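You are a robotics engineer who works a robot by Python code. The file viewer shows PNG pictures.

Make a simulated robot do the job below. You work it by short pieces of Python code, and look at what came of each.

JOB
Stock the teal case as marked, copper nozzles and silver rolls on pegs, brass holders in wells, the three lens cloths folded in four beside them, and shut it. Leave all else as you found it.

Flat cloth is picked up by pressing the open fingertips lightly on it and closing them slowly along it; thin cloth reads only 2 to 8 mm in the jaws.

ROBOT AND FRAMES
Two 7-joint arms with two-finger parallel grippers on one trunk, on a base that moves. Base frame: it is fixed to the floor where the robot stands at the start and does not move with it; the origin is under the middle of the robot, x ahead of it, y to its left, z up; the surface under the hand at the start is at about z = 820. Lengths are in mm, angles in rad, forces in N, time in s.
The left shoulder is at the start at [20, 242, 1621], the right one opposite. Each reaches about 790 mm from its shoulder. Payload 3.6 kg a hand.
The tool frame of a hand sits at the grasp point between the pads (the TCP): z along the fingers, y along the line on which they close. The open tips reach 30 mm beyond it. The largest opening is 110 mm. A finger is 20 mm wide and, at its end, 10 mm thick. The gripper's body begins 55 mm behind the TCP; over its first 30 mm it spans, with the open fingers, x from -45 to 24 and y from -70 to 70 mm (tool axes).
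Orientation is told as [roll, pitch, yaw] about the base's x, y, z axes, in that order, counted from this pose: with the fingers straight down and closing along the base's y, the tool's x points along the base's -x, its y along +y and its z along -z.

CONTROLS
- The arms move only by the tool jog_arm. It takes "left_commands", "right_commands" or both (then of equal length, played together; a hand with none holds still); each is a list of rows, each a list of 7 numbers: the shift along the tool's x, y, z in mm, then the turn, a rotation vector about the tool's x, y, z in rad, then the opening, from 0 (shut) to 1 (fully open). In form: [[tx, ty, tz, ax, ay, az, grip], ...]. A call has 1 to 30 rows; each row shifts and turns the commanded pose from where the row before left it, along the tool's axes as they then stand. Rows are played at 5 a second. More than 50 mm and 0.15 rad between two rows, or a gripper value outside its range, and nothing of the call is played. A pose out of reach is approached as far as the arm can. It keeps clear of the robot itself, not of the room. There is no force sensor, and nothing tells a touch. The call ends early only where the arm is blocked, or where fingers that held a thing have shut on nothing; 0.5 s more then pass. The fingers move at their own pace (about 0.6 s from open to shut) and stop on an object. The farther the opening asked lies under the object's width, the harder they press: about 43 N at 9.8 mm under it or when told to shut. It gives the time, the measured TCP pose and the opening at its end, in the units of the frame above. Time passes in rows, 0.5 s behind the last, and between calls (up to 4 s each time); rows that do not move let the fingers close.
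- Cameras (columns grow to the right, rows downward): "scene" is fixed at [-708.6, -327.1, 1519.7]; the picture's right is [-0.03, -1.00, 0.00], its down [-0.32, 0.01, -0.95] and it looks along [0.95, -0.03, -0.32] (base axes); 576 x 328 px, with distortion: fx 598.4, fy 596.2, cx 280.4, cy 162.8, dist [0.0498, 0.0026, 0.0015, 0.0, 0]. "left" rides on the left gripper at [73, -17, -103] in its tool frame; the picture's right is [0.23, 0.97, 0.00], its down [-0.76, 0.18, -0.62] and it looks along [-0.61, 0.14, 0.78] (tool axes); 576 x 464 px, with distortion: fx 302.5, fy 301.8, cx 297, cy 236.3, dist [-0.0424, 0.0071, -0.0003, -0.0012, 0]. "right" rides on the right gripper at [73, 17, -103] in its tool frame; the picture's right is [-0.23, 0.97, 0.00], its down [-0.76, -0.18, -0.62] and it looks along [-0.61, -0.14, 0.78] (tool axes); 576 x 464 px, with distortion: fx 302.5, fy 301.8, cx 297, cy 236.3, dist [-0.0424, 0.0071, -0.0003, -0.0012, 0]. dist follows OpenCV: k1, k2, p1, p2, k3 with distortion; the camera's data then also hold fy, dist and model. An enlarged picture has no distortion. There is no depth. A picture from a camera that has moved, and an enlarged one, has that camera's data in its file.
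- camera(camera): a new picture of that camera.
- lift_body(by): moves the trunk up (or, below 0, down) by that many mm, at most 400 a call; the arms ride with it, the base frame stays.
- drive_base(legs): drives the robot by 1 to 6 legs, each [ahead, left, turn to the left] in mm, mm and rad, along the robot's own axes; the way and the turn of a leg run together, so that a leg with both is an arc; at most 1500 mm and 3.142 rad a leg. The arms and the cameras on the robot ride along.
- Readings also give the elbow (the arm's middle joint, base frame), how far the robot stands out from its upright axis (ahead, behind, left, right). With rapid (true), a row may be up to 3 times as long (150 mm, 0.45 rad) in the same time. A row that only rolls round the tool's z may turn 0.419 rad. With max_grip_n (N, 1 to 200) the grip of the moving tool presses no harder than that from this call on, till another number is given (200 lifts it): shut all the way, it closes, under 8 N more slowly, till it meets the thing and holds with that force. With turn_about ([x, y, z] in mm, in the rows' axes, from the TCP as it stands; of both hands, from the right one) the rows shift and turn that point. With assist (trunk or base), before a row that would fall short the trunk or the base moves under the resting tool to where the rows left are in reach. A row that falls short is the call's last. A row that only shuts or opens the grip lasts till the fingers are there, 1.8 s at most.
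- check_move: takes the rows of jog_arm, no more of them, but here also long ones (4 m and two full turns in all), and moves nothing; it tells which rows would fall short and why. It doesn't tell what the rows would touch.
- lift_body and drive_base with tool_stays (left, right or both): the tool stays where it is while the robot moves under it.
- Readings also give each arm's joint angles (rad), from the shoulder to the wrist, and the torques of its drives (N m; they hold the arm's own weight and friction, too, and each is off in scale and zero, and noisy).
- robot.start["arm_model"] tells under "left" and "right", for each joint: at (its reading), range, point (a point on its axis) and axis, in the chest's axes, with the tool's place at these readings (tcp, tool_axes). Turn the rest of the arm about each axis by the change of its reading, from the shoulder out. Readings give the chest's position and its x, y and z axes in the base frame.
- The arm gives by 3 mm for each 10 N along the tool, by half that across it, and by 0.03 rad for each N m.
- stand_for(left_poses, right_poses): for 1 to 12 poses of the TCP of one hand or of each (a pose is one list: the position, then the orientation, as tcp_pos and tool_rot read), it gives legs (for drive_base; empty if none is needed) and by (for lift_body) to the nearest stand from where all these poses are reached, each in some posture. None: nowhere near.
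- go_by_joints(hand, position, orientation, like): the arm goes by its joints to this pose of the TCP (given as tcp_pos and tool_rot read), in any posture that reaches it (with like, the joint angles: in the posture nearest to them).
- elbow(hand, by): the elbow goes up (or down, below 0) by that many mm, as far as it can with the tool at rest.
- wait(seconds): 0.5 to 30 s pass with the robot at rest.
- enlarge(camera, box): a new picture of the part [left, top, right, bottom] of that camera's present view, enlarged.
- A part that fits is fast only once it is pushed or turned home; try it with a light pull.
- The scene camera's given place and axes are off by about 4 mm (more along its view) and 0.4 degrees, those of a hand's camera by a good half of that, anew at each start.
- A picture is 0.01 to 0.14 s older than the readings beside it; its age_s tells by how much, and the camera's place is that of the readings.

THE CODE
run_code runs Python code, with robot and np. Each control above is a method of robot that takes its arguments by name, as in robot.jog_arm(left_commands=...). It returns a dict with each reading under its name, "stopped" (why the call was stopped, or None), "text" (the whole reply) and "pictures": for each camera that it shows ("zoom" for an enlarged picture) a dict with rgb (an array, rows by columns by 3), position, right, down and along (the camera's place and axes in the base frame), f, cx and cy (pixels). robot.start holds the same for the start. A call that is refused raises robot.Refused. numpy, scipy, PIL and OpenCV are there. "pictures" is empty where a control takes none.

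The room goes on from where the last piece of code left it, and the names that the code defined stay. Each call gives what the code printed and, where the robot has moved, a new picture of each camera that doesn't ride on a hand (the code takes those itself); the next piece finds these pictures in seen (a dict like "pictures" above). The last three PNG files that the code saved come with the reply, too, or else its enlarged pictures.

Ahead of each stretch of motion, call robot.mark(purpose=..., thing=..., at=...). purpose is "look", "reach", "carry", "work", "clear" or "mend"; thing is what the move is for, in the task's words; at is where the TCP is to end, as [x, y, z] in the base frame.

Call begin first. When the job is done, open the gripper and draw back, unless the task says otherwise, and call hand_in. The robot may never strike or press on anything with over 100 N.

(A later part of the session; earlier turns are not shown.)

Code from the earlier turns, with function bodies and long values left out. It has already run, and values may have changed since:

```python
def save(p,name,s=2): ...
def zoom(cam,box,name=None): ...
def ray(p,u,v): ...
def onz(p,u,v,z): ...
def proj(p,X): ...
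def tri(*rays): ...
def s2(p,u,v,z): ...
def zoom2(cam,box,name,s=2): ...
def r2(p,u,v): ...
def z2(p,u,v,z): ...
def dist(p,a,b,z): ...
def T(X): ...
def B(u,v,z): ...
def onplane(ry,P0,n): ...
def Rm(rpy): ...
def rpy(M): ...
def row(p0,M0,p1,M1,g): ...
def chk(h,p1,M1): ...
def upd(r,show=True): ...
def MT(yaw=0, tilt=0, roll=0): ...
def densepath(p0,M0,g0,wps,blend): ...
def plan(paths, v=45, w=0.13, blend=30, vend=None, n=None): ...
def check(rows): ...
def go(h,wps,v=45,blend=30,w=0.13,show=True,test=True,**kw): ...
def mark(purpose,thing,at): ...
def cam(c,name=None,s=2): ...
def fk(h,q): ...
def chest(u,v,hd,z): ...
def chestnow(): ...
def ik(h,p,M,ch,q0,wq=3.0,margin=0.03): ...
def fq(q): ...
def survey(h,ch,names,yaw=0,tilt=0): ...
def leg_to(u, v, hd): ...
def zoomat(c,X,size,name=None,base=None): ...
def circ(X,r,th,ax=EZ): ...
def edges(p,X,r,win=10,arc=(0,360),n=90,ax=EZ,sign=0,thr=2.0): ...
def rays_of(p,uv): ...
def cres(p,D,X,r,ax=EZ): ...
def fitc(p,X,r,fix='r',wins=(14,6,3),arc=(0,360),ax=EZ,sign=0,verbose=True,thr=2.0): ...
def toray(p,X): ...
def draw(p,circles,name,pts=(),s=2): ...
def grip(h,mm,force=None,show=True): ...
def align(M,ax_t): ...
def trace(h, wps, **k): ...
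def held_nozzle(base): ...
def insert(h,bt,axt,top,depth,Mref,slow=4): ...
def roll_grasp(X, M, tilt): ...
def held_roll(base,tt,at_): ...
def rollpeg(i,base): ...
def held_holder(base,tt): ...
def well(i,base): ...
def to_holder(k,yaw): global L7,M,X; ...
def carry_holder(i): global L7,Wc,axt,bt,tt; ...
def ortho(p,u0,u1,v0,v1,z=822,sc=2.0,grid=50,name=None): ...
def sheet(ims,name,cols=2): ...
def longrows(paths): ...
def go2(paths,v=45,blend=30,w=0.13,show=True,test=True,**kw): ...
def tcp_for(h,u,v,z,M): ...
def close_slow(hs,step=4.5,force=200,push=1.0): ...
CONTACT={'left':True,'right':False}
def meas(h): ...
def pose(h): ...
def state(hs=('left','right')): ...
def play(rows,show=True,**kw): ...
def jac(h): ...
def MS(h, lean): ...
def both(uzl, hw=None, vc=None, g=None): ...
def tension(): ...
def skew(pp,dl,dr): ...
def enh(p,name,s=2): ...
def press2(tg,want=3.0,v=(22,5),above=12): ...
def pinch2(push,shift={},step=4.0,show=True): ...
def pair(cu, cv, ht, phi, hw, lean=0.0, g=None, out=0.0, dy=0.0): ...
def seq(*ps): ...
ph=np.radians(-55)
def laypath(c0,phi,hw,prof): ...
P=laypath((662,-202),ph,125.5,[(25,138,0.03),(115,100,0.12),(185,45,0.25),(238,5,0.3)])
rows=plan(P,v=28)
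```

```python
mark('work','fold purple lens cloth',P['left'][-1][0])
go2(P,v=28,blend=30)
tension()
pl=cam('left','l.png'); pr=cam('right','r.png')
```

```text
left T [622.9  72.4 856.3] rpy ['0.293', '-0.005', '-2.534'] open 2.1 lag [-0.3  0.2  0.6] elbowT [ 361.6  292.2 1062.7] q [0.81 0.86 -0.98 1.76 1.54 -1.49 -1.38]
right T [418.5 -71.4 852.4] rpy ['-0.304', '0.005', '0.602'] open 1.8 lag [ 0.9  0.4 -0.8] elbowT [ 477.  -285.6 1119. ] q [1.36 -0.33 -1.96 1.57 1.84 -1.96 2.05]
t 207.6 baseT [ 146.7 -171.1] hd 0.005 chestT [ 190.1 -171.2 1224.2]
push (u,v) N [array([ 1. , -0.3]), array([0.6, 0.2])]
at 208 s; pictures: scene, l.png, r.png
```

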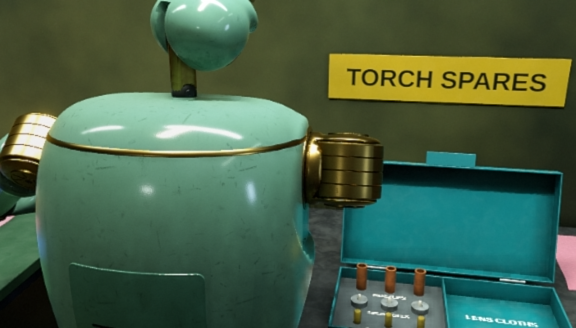

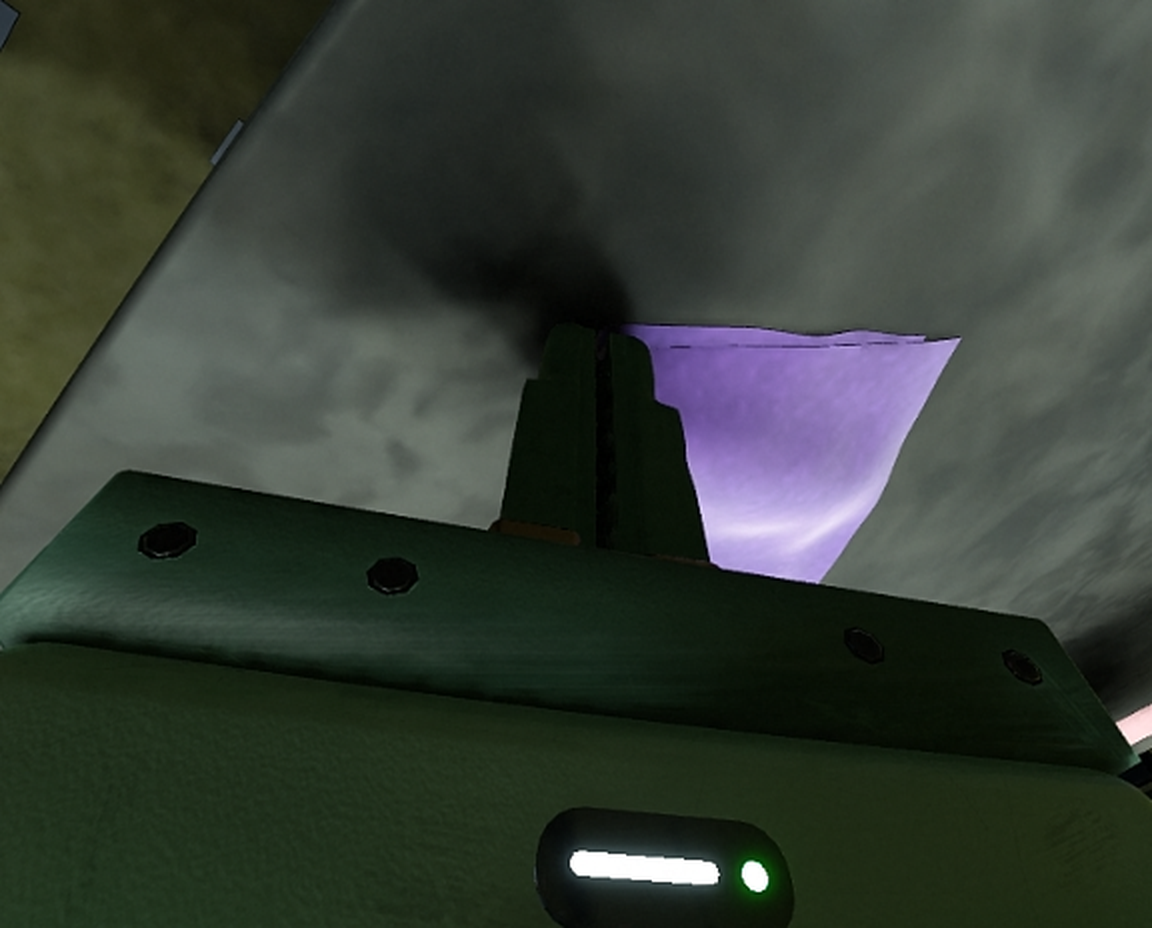

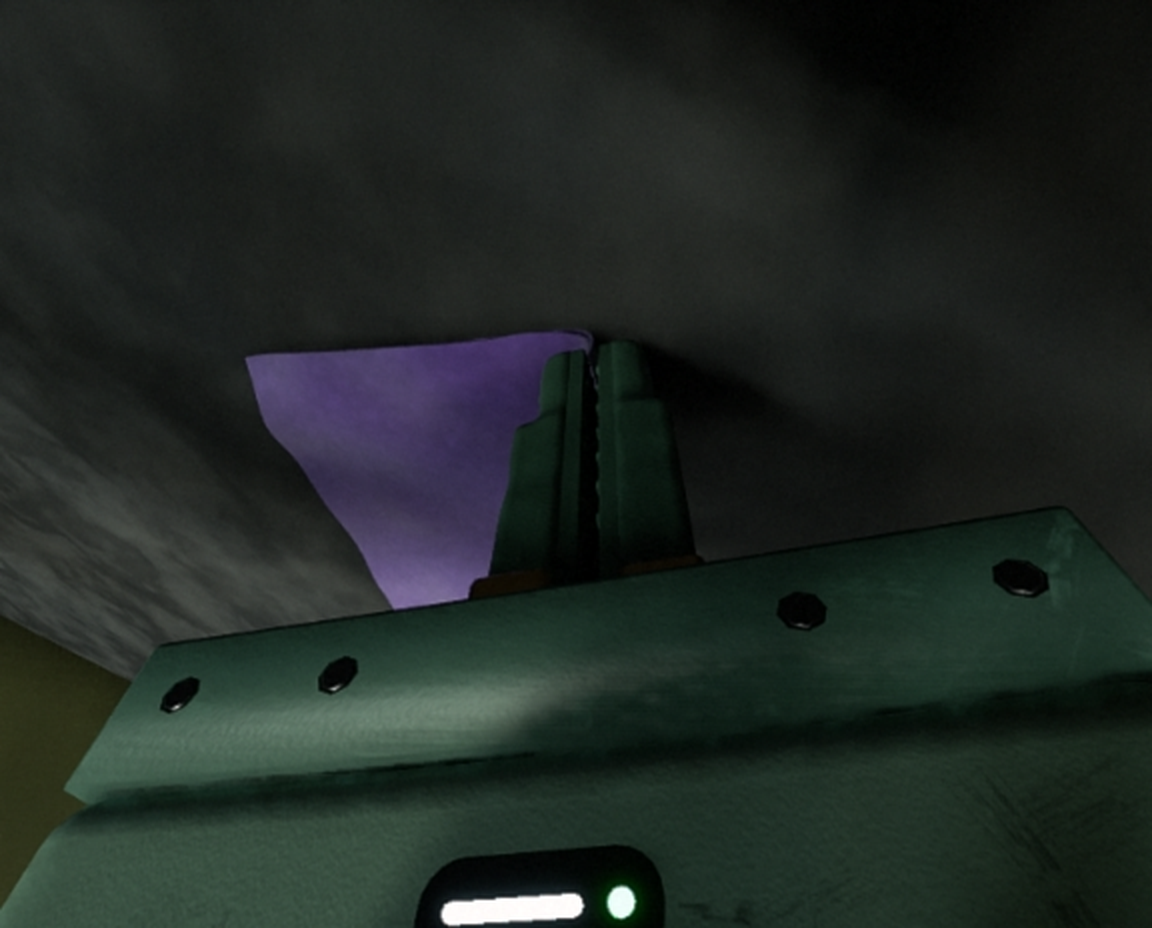

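```python
print(T(z2(pl,960,338,823)),T(z2(pl,925,336,822)),T(z2(pl,822,582,823)),T(z2(pl,620,324,823)))
print(T(z2(pr,246,357,823)),T(z2(pr,393,608,823)),T(z2(pr,580,330,823)))
sheet([ortho(pl,380,780,-260,140,sc=1.5),ortho(pr,380,780,-260,140,sc=1.5)],'a.png')
```

```text
[711.4 -20.7 823. ] [702.8 -10.3 822. ] [622.1 -99.6 823. ] [641.8  68.9 823. ]
[ 478.1 -178.7  823. ] [ 585.5 -115.4  823. ] [414.5 -85.9 823. ]
at 208 s; pictures: a.png
```

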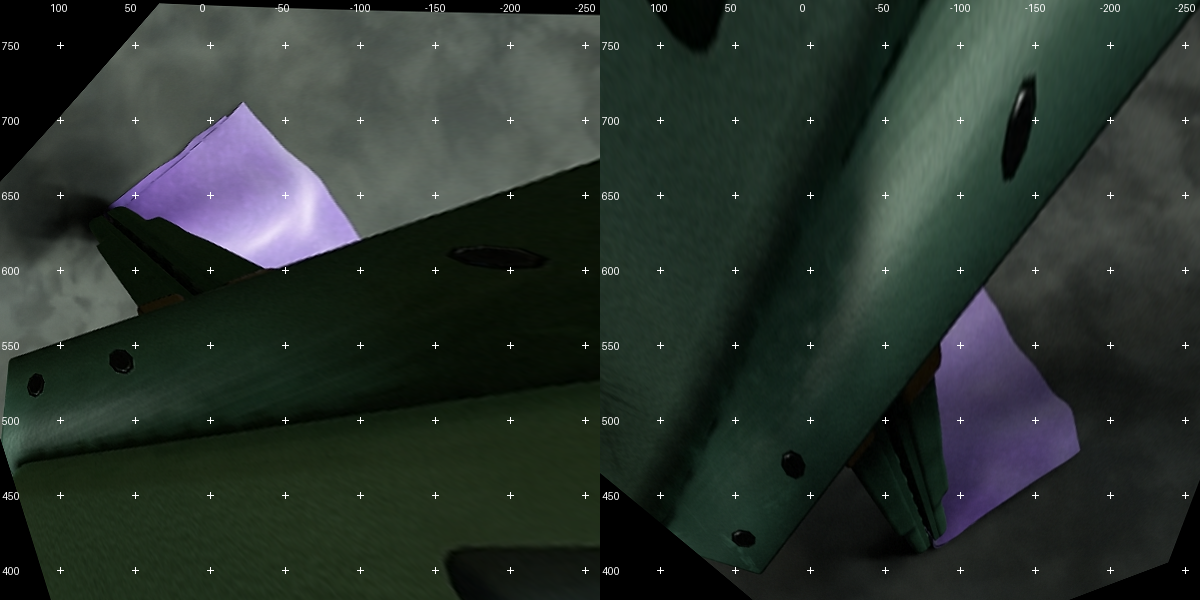

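```python
a=zoom2('left',[290,130,490,291],'a.png'); b=zoom2('right',[110,140,310,301],'b.png'); enh(b,'c.png')
```

```text
at 208 s; pictures: a.png, b.png, c.png
```

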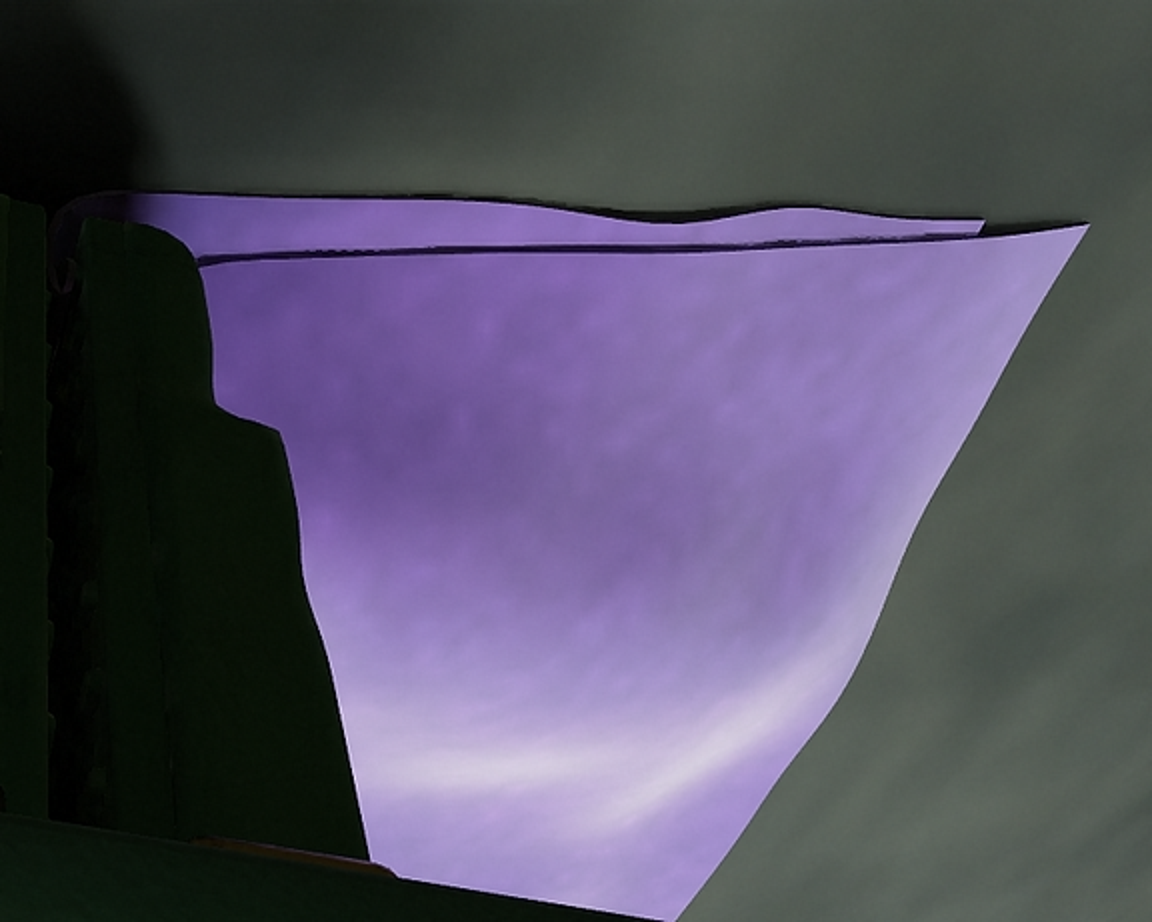

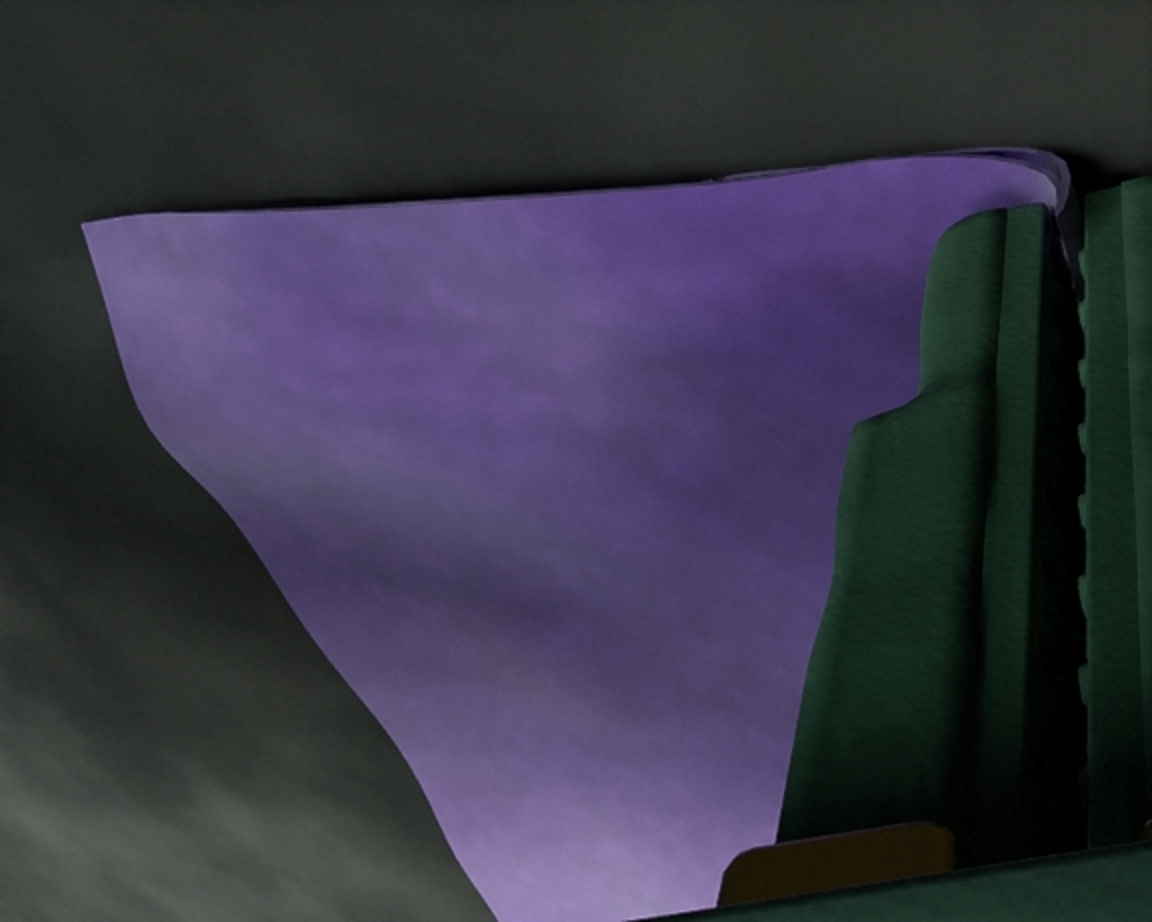

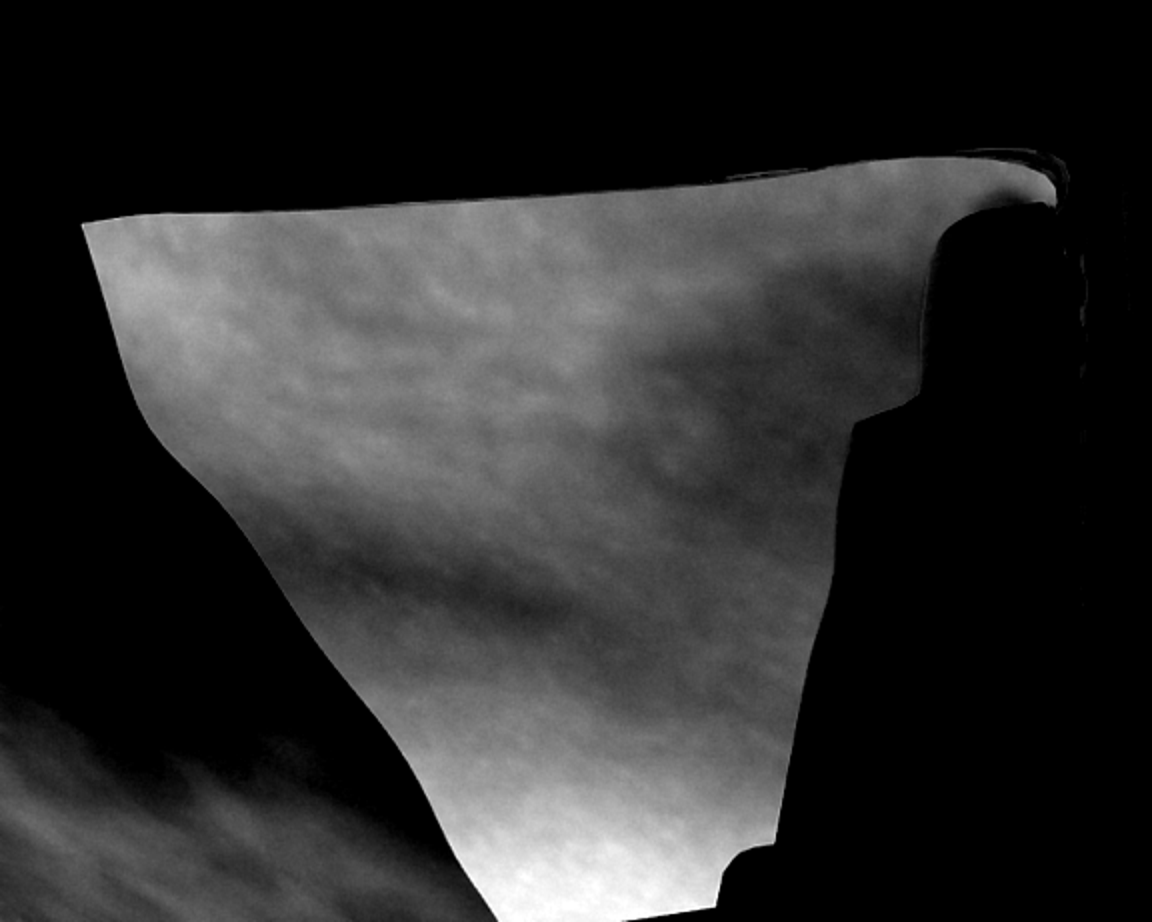

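```python
P=seq(pair(535,-5,70,ph,125.5,lean=0.2),pair(528,52,152,ph,125.5,lean=0.0))
P2=laypath((528,52),ph,125.5,[(-25,138,-0.03),(-115,100,-0.12),(-185,45,-0.25),(-238,5,-0.3)])
allp={h:P[h]+P2[h] for h in P}
print(check(plan(allp,v=35)))
trace('right',allp['right'])
mark('mend','purple lens cloth',P['left'][-1][0])
go2(P,v=35)
a=zoom2('left',[240,80,360,200],'a.png'); b=zoom2('right',[245,90,365,210],'b.png')
```

```text
left hand would fall short: row 12, 13, 14 (row 12: the arm is stretched; short by 5.0 mm and 0.0 rad; the last pose is in reach with the trunk moved by -200.0 mm; with assist the robot looks for a place from which the rows are in reach)
   [428.8 -72.1 918.9] [1.49 -0.24 -1.81 1.72 1.96 -1.97 2.04] err 0 [ 499.7 -310.6 1156.5]
   [ 425.2  -20.  1001.5] [1.56 -0.27 -1.58 1.66 2.09 -1.96 1.96] err 0 [ 500.7 -299.4 1185.6]
   [440.1 -41.2 987.5] [1.51 -0.18 -1.58 1.72 2.04 -1.94 1.91] err 0 [ 507.7 -328.  1168.8]
   [ 493.2 -117.1  949.3] [1.36 0.14 -1.52 1.83 1.92 -1.88 1.66] err 0 [ 507.8 -424.8 1123.5]
   [ 535.6 -177.6  893.6] [1.18 0.35 -1.42 1.76 1.81 -1.74 1.28] err 0 [ 477.  -492.6 1077.9]
   [ 566.8 -222.2  853.2] [1.08 0.44 -1.36 1.63 1.79 -1.66 1.00] err 0 [ 456.8 -519.  1060.1]
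left T [ 630.2  124.8 1004. ] rpy ['0.010', '-0.002', '-2.531'] open 2.1 lag [-0.6  0.8  0. ] elbowT [ 404.7  304.9 1153. ] q [1.29 0.93 -1.13 1.77 2.11 -2.14 -1.02]
right T [ 424.3  -20.6 1001.4] rpy ['-0.003', '-0.002', '0.612'] open 1.8 lag [-0.9 -0.6 -0.1] elbowT [ 500.8 -299.7 1186. ] q [1.57 -0.27 -1.58 1.67 2.10 -1.96 1.97]
t 209.8 baseT [ 146.7 -171.1] hd 0.005 chestT [ 190.4 -171.  1223.4]
at 210 s; pictures: scene, a.png, b.png
```

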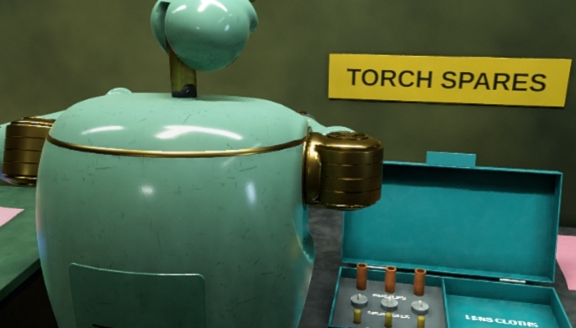

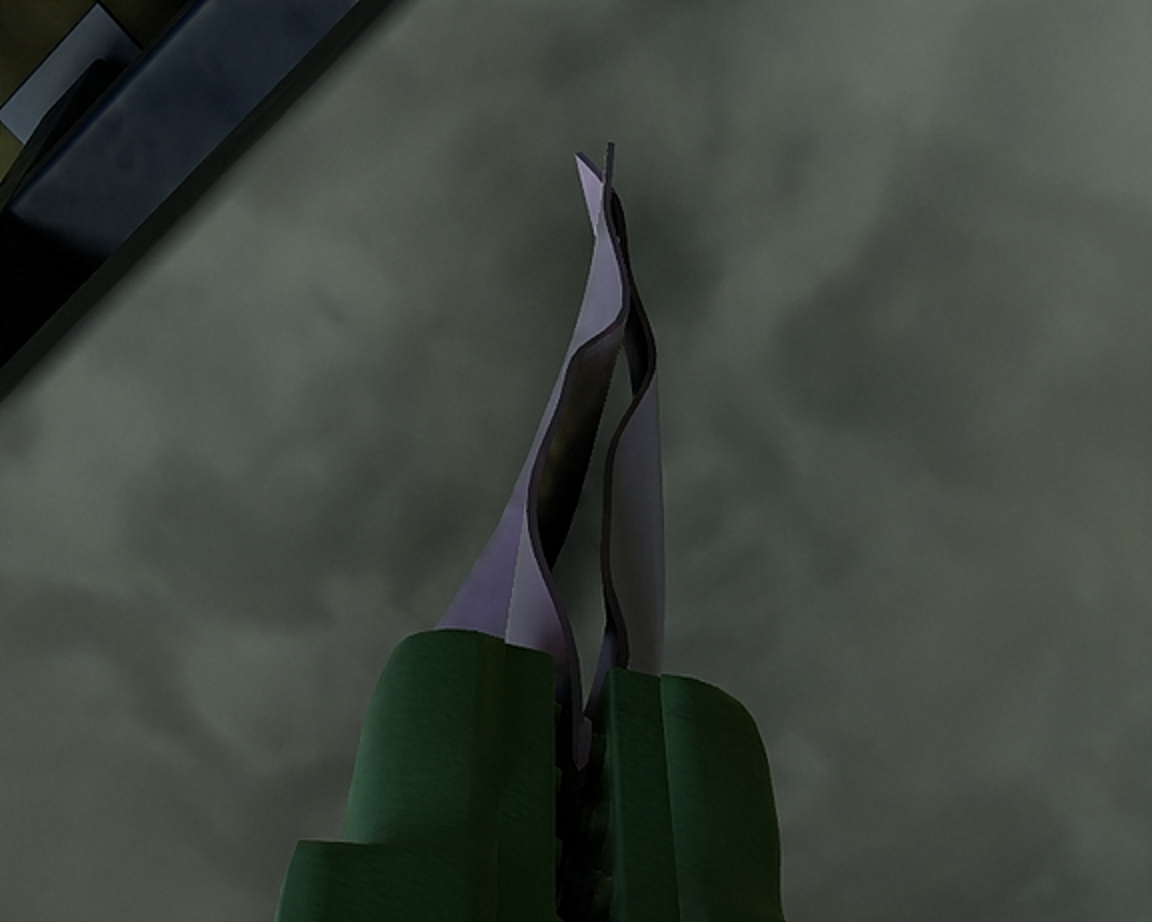

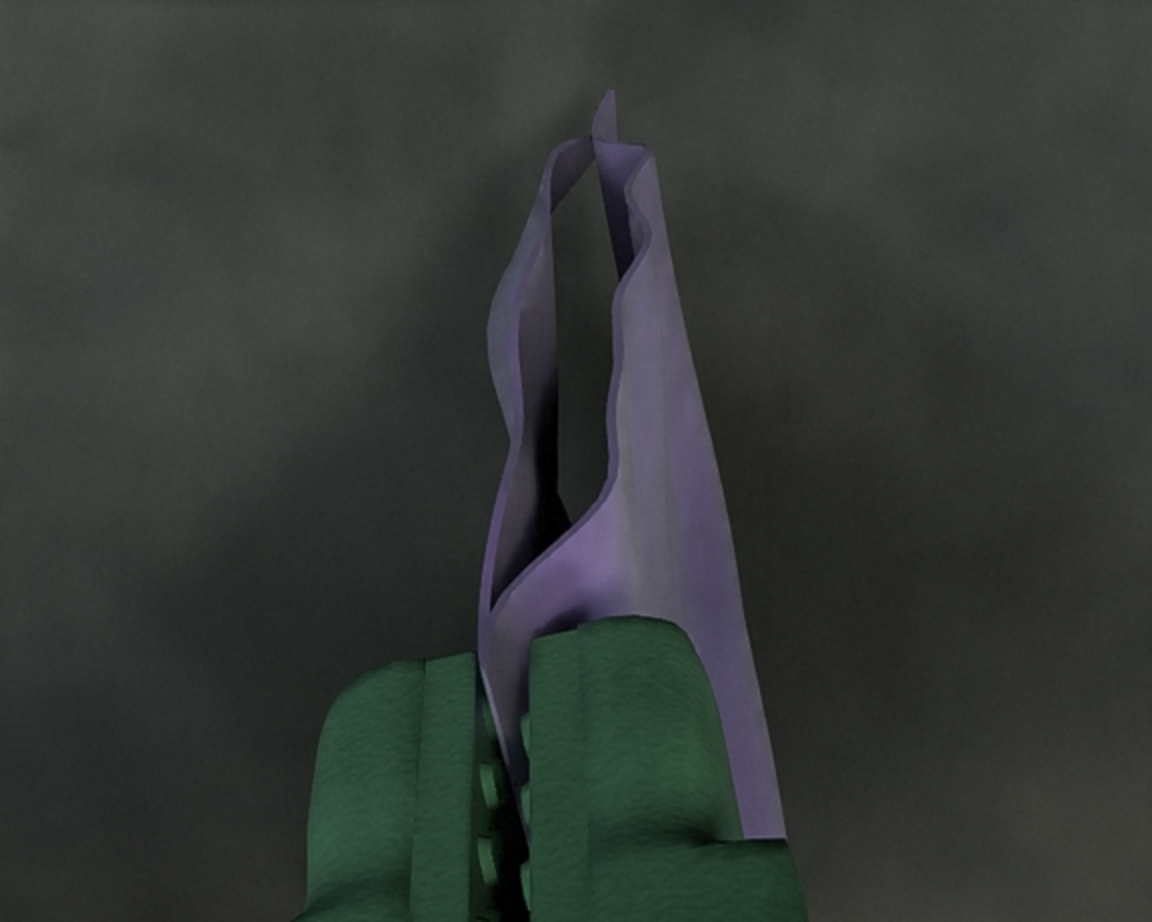

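```python
ph2=np.radians(-58)
P2=seq(pair(538,30,138,ph,125.5,lean=-0.03),pair(575,-45,102,ph2,125.5,lean=-0.1),pair(610,-103,48,ph2,125.5,lean=-0.2),pair(637,-148,5,ph2,125.5,lean=-0.26))
print(check(plan(P2,v=28))); trace('right',P2['right']); trace('left',P2['left'])
```

```text
left hand would fall short: row 11, 12 (row 11: the arm is stretched; short by 14.0 mm and 0.017 rad; the last pose is in reach with the trunk moved by -150.0 mm; with assist the robot looks for a place from which the rows are in reach)
   [435.7 -42.7 987.5] [1.51 -0.17 -1.58 1.74 2.04 -1.94 1.93] err 0 [ 508.2 -328.3 1168.7]
   [ 470.2 -114.   951.4] [1.39 0.11 -1.56 1.89 1.91 -1.88 1.81] err 0 [ 510.3 -417.8 1129. ]
   [ 506.7 -174.6  896.9] [1.21 0.36 -1.50 1.88 1.77 -1.75 1.48] err 0 [ 480.8 -492.3 1083.8]
   [ 534.7 -221.   853.5] [1.09 0.48 -1.43 1.78 1.72 -1.63 1.18] err 0 [ 453.9 -530.4 1062.6]
   [641.3 101.2 990. ] [1.31 0.83 -1.17 1.71 2.08 -2.17 -0.97] err 0 [ 426.4  283.9 1146.3]
   [683.   19.  953.9] [1.33 0.50 -1.25 1.41 1.98 -2.18 -0.98] err 0 [ 479.8  198.3 1128.5]
   [719.6 -41.5 899.4] [1.32 0.15 -1.30 0.89 1.81 -2.09 -1.17] err 0 [ 503.6   91.5 1117.1]
   [747.5 -88.  856. ] [1.36 -0.24 -1.40 0.20 1.66 -1.77 -1.57] err 17 [ 491.4  -28.2 1129.5]
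at 211 s; pictures: scene
```

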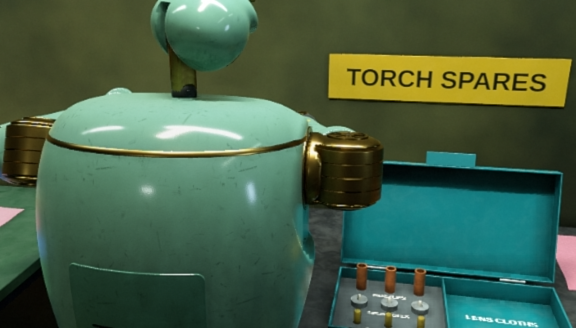

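```python
ph2=np.radians(-57)
P2=seq(pair(530,30,139,ph,125.5,lean=-0.02),pair(556,-42,102,ph2,125.5,lean=-0.08),pair(588,-98,48,ph2,125.5,lean=-0.15),pair(615,-140,5,ph2,125.5,lean=-0.2))
t=check(plan(P2,v=28)); print(t); trace('left',P2['left'])
if 'every row' in t:
    mark('work','fold purple lens cloth',P2['left'][-1][0])
    go2(P2,v=28,blend=30)
    tension()
    pl=cam('left','l.png'); pr=cam('right','r.png')
```

```text
every row is in reach
   [633.1 101.5 991. ] [1.30 0.85 -1.17 1.75 2.09 -2.15 -0.96] err 0 [ 420.7  289.6 1146.5]
   [662.6  24.3 953.9] [1.31 0.57 -1.25 1.54 1.99 -2.17 -0.92] err 0 [ 468.7  218.3 1126.4]
   [695.7 -33.4 899.7] [1.28 0.28 -1.29 1.15 1.83 -2.09 -1.04] err 0 [ 493.6  133.  1106.1]
   [723.5 -76.6 856.4] [1.30 -0.04 -1.34 0.58 1.69 -1.90 -1.34] err 0 [ 498.8   30.8 1109.7]
left T [723.7 -76.1 854.6] rpy ['-0.204', '0.004', '-2.564'] open 2.1 lag [ 0.2  0.6 -1.8] elbowT [ 496.7   27.  1107. ] q [1.28 -0.05 -1.28 0.56 1.63 -1.92 -1.34]
right T [ 512.8 -212.9  853.1] rpy ['0.199', '0.002', '0.579'] open 1.8 lag [-0.2  0.4 -0.8] elbowT [ 459.  -523.1 1066. ] q [1.12 0.46 -1.51 1.85 1.67 -1.66 1.30]
t 213.3 baseT [ 146.7 -171. ] hd 0.005 chestT [ 190.1 -170.9 1223.5]
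push (u,v) N [array([0.6, 1. ]), array([-1.2,  0. ])]
at 213 s; pictures: scene, l.png, r.png
```

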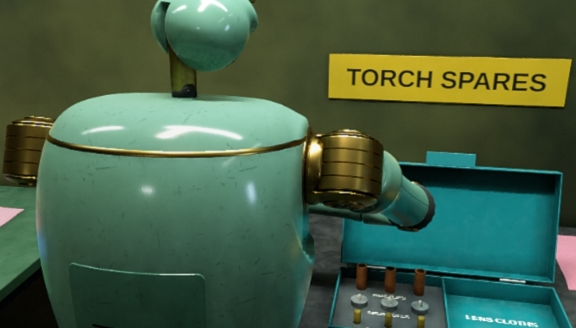

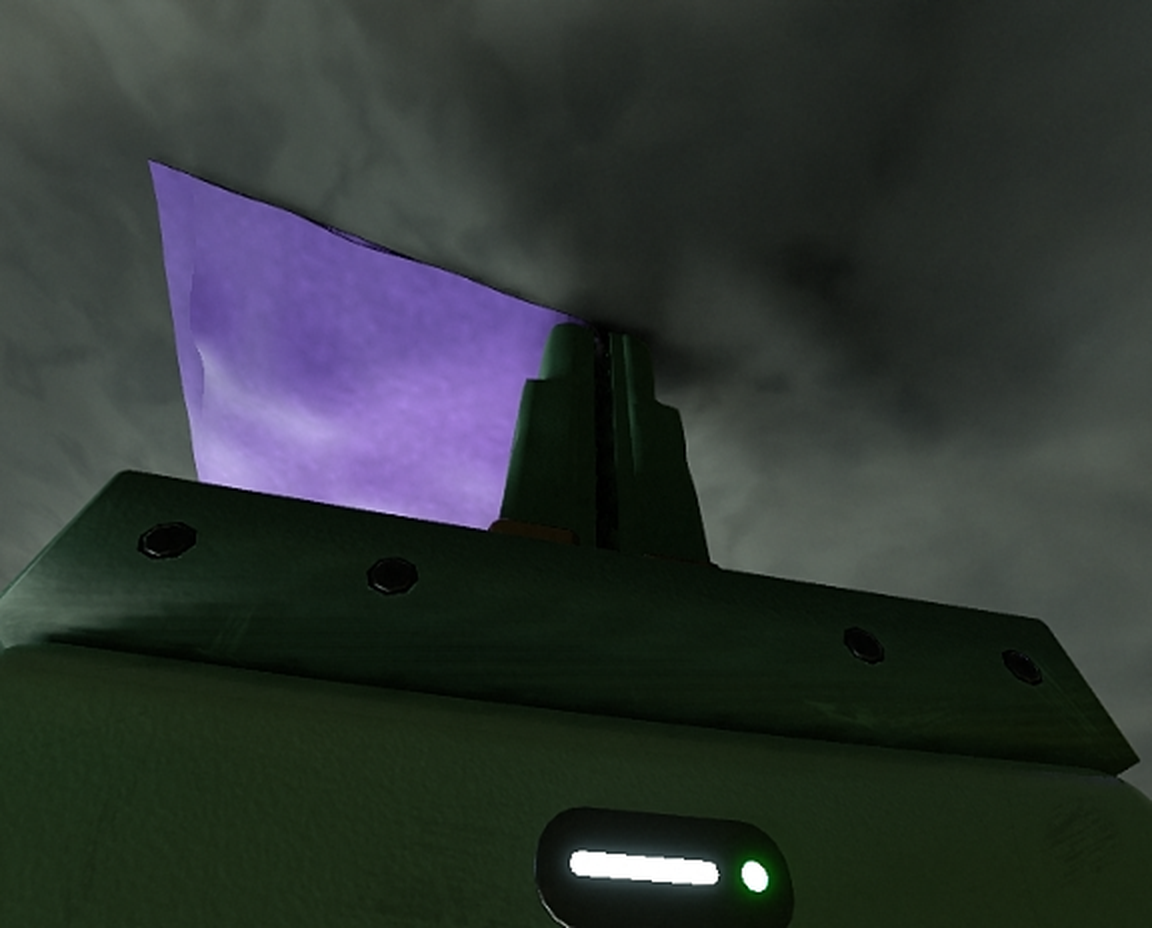

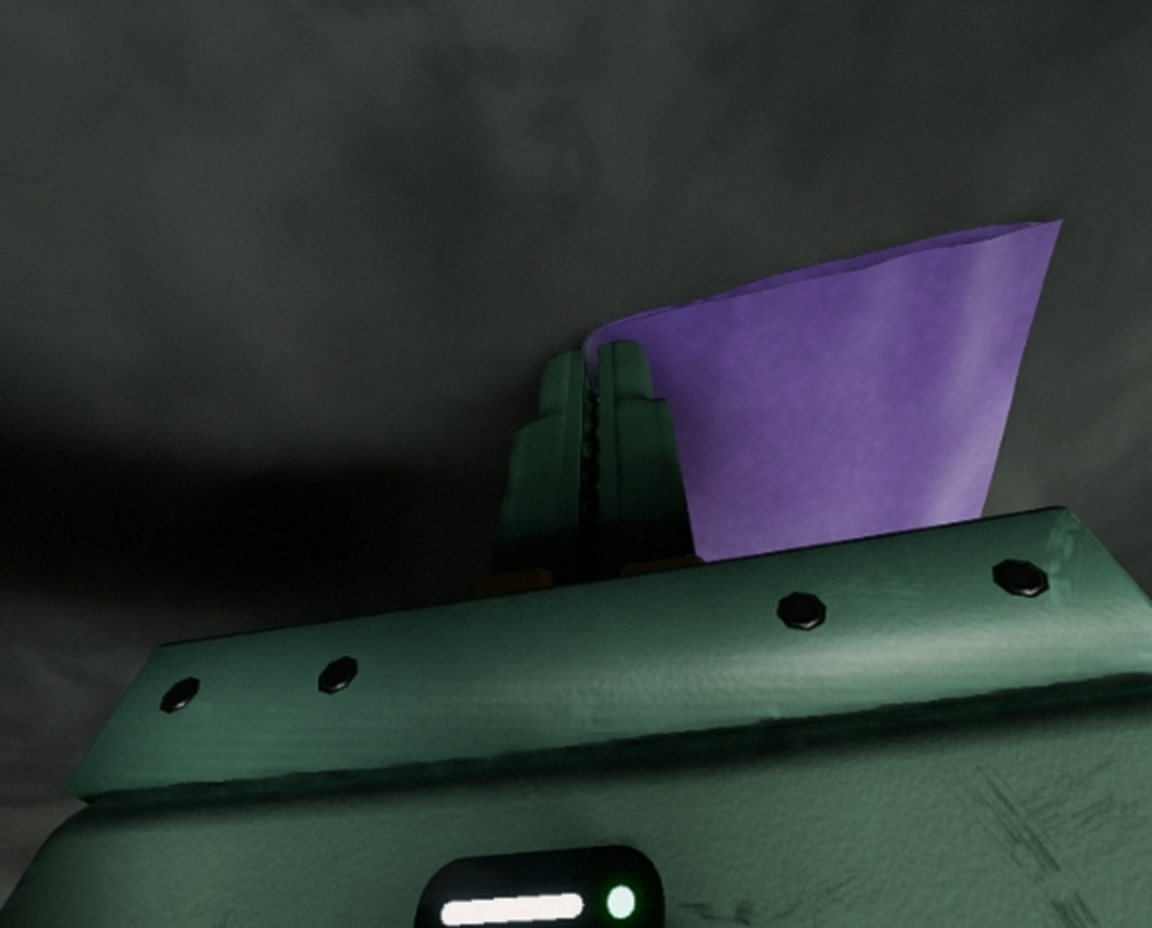

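```python
A=T(z2(pl,149,159,822)); A2=T(z2(pl,198,483,822)); A3=T(z2(pl,590,322,822))
Bq=T(z2(pr,1063,219,823)); B2=T(z2(pr,983,515,823)); B3=T(z2(pr,590,335,823))
print(A,A2,A3,Bq,B2,B3,np.linalg.norm(A-Bq))
a=zoom2('left',[50,120,200,241],'a.png'); b=zoom2('right',[400,130,560,259],'b.png')
sheet([ortho(pl,380,780,-280,120,sc=1.5),ortho(pr,380,780,-280,120,sc=1.5)],'c.png')
```

```text
[673.1  39.4 822. ] [579.9 -14.2 822. ] [729.2 -60.3 822. ] [ 436.9 -102.9  823. ] [526.3 -50.4 823. ] [ 500.2 -212.   823. ] 275.77141654339573
at 213 s; pictures: a.png, b.png, c.png
```

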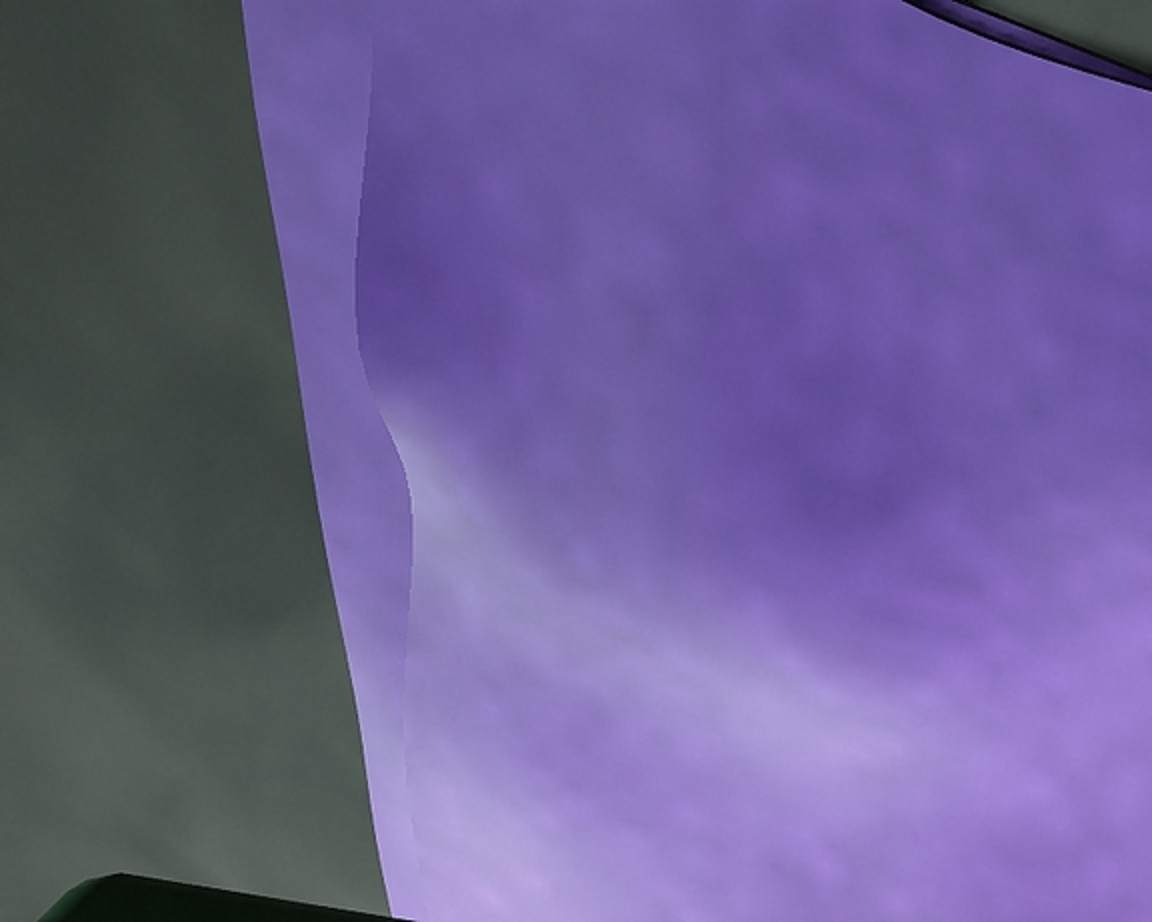

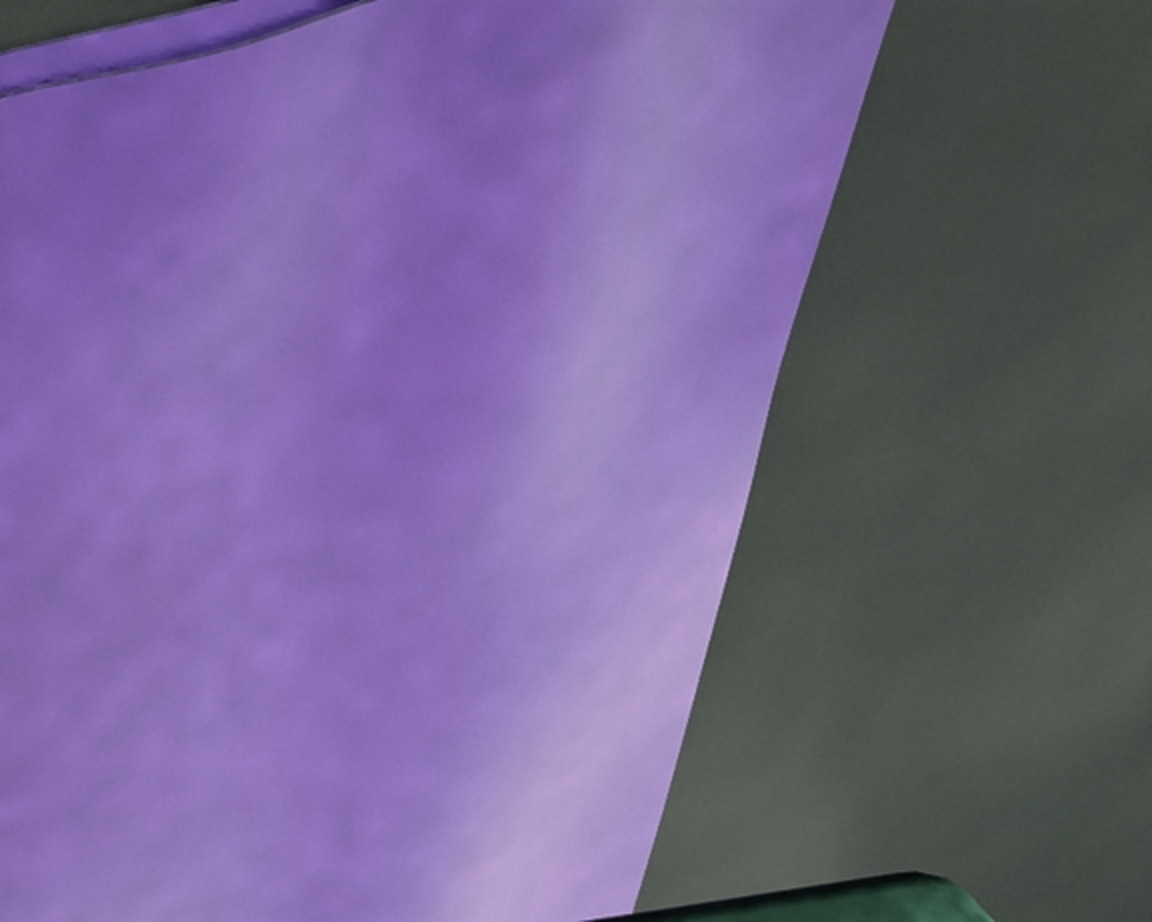

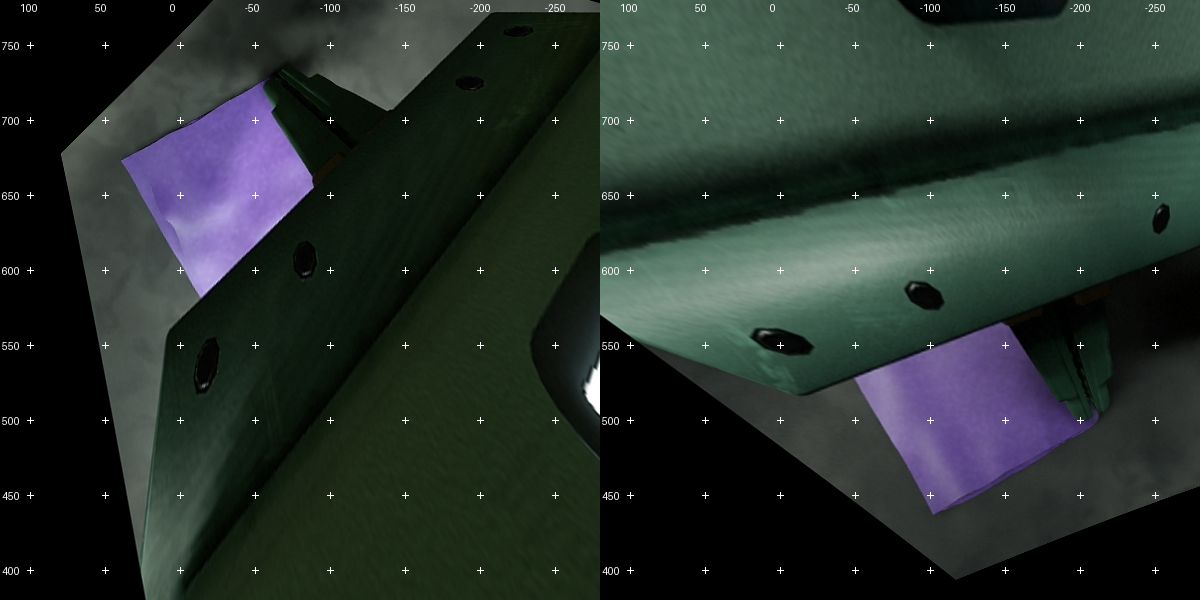

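```python
e=np.array([np.cos(ph2),np.sin(ph2)]); c=np.array([615.,-140])
P=seq(pair(*c,9,ph2,125.5,lean=-0.1,g=20),pair(*c,9,ph2,125.5,lean=0.1,g=36),pair(*c,2,ph2,125.5,lean=0.1,g=36))
mark('work','fold purple lens cloth',P['left'][-1][0])
go2(P,v=[12,12,6],blend=2)
CONTACT['left']=CONTACT['right']=True
pl=cam('left','l.png'); pr=cam('right','r.png')
```

```text
left T [718.7 -69.5 856.4] rpy ['0.100', '0.000', '-2.564'] open 36.8 lag [ 0.1 -0.4  2.5] elbowT [ 481.1  121.9 1078. ] q [1.16 0.25 -1.20 1.07 1.57 -1.70 -1.31]
right T [ 508.  -205.8  853.6] rpy ['-0.091', '-0.005', '0.579'] open 36.6 lag [-0.1  0.   2.2] elbowT [ 481.8 -478.1 1081. ] q [1.22 0.31 -1.66 1.86 1.63 -1.90 1.64]
t 215.0 baseT [ 146.7 -171.1] hd 0.005 chestT [ 189.1 -171.6 1225.1]
at 215 s; pictures: scene, l.png, r.png
```

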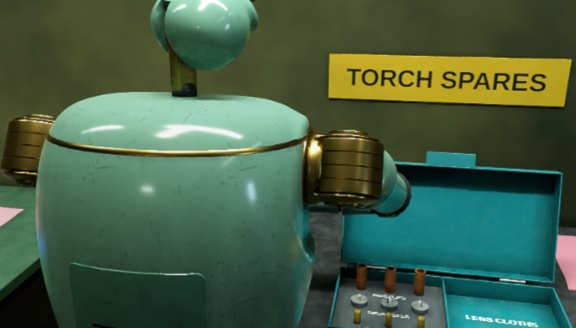

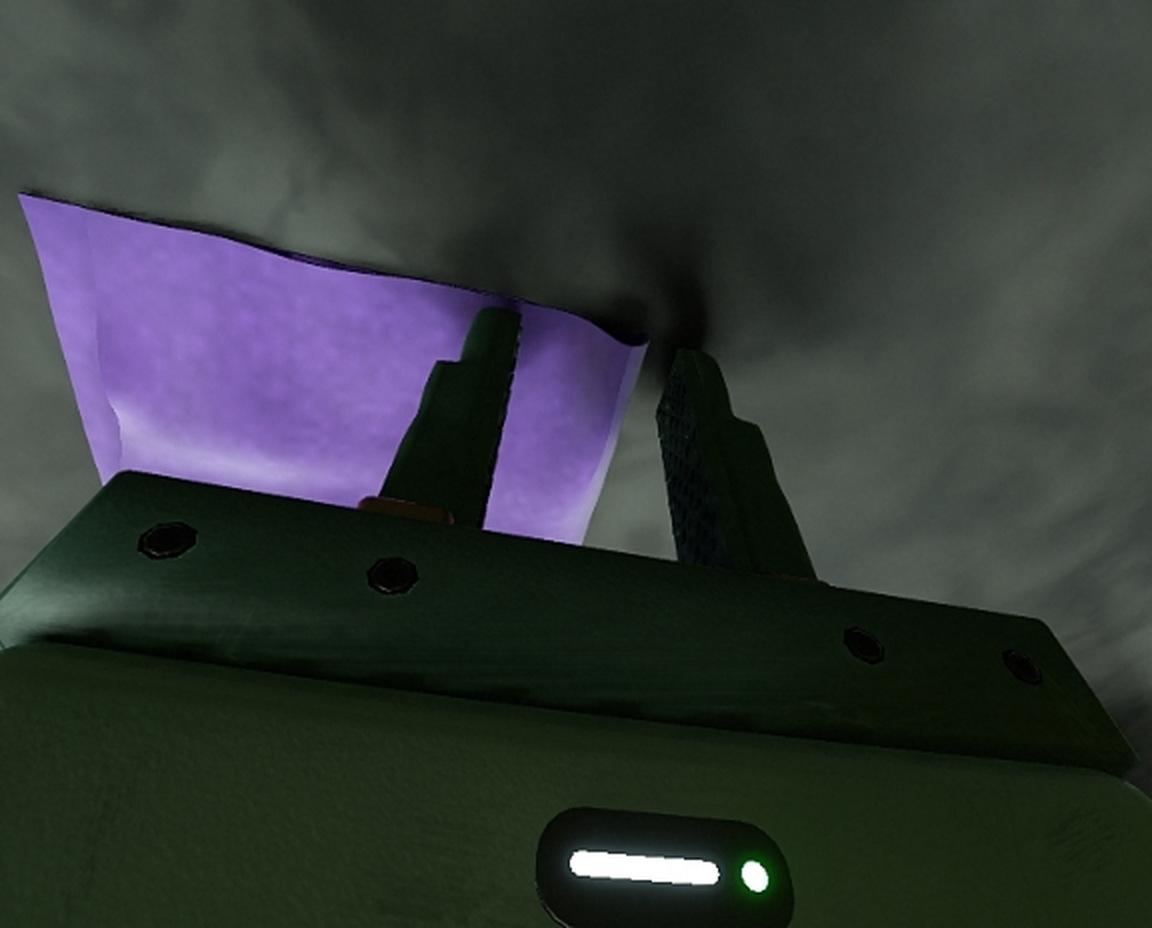

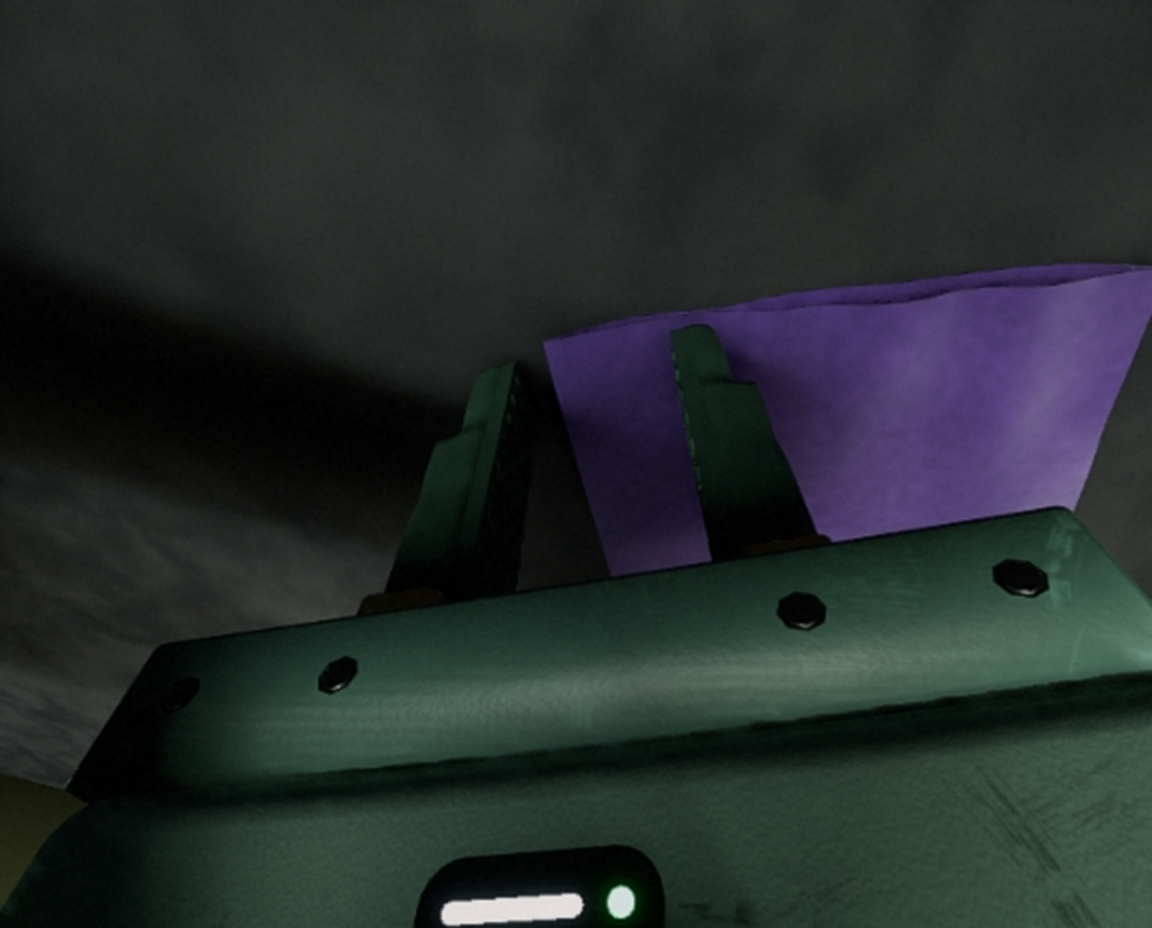

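```python
pl0,pr0=pl,pr
P=seq(pair(*(c+12*e),2.6,ph2,125.5,lean=0.1,g=36))
go2(P,v=5)
pl=cam('left','l.png'); pr=cam('right','r.png')
sheet([ortho(pl0,560,760,-110,70,sc=3,grid=20),ortho(pl,560,760,-110,70,sc=3,grid=20),ortho(pr0,410,610,-230,-50,sc=3,grid=20),ortho(pr,410,610,-230,-50,sc=3,grid=20)],'c.png')
```

```text
left T [724.8 -78.5 856.4] rpy ['0.098', '-0.002', '-2.564'] open 37.0 lag [-0.3  0.7  1.9] elbowT [ 484.2  108.2 1080.1] q [1.18 0.20 -1.20 1.01 1.56 -1.69 -1.33]
right T [ 513.9 -215.1  853.8] rpy ['-0.089', '-0.004', '0.581'] open 36.8 lag [-0.8  0.9  1.8] elbowT [ 480.7 -487.7 1082.9] q [1.22 0.34 -1.66 1.87 1.63 -1.89 1.60]
t 216.2 baseT [ 146.7 -171. ] hd 0.005 chestT [ 189.2 -171.1 1225. ]
at 216 s; pictures: scene, l.png, r.png, c.png
```

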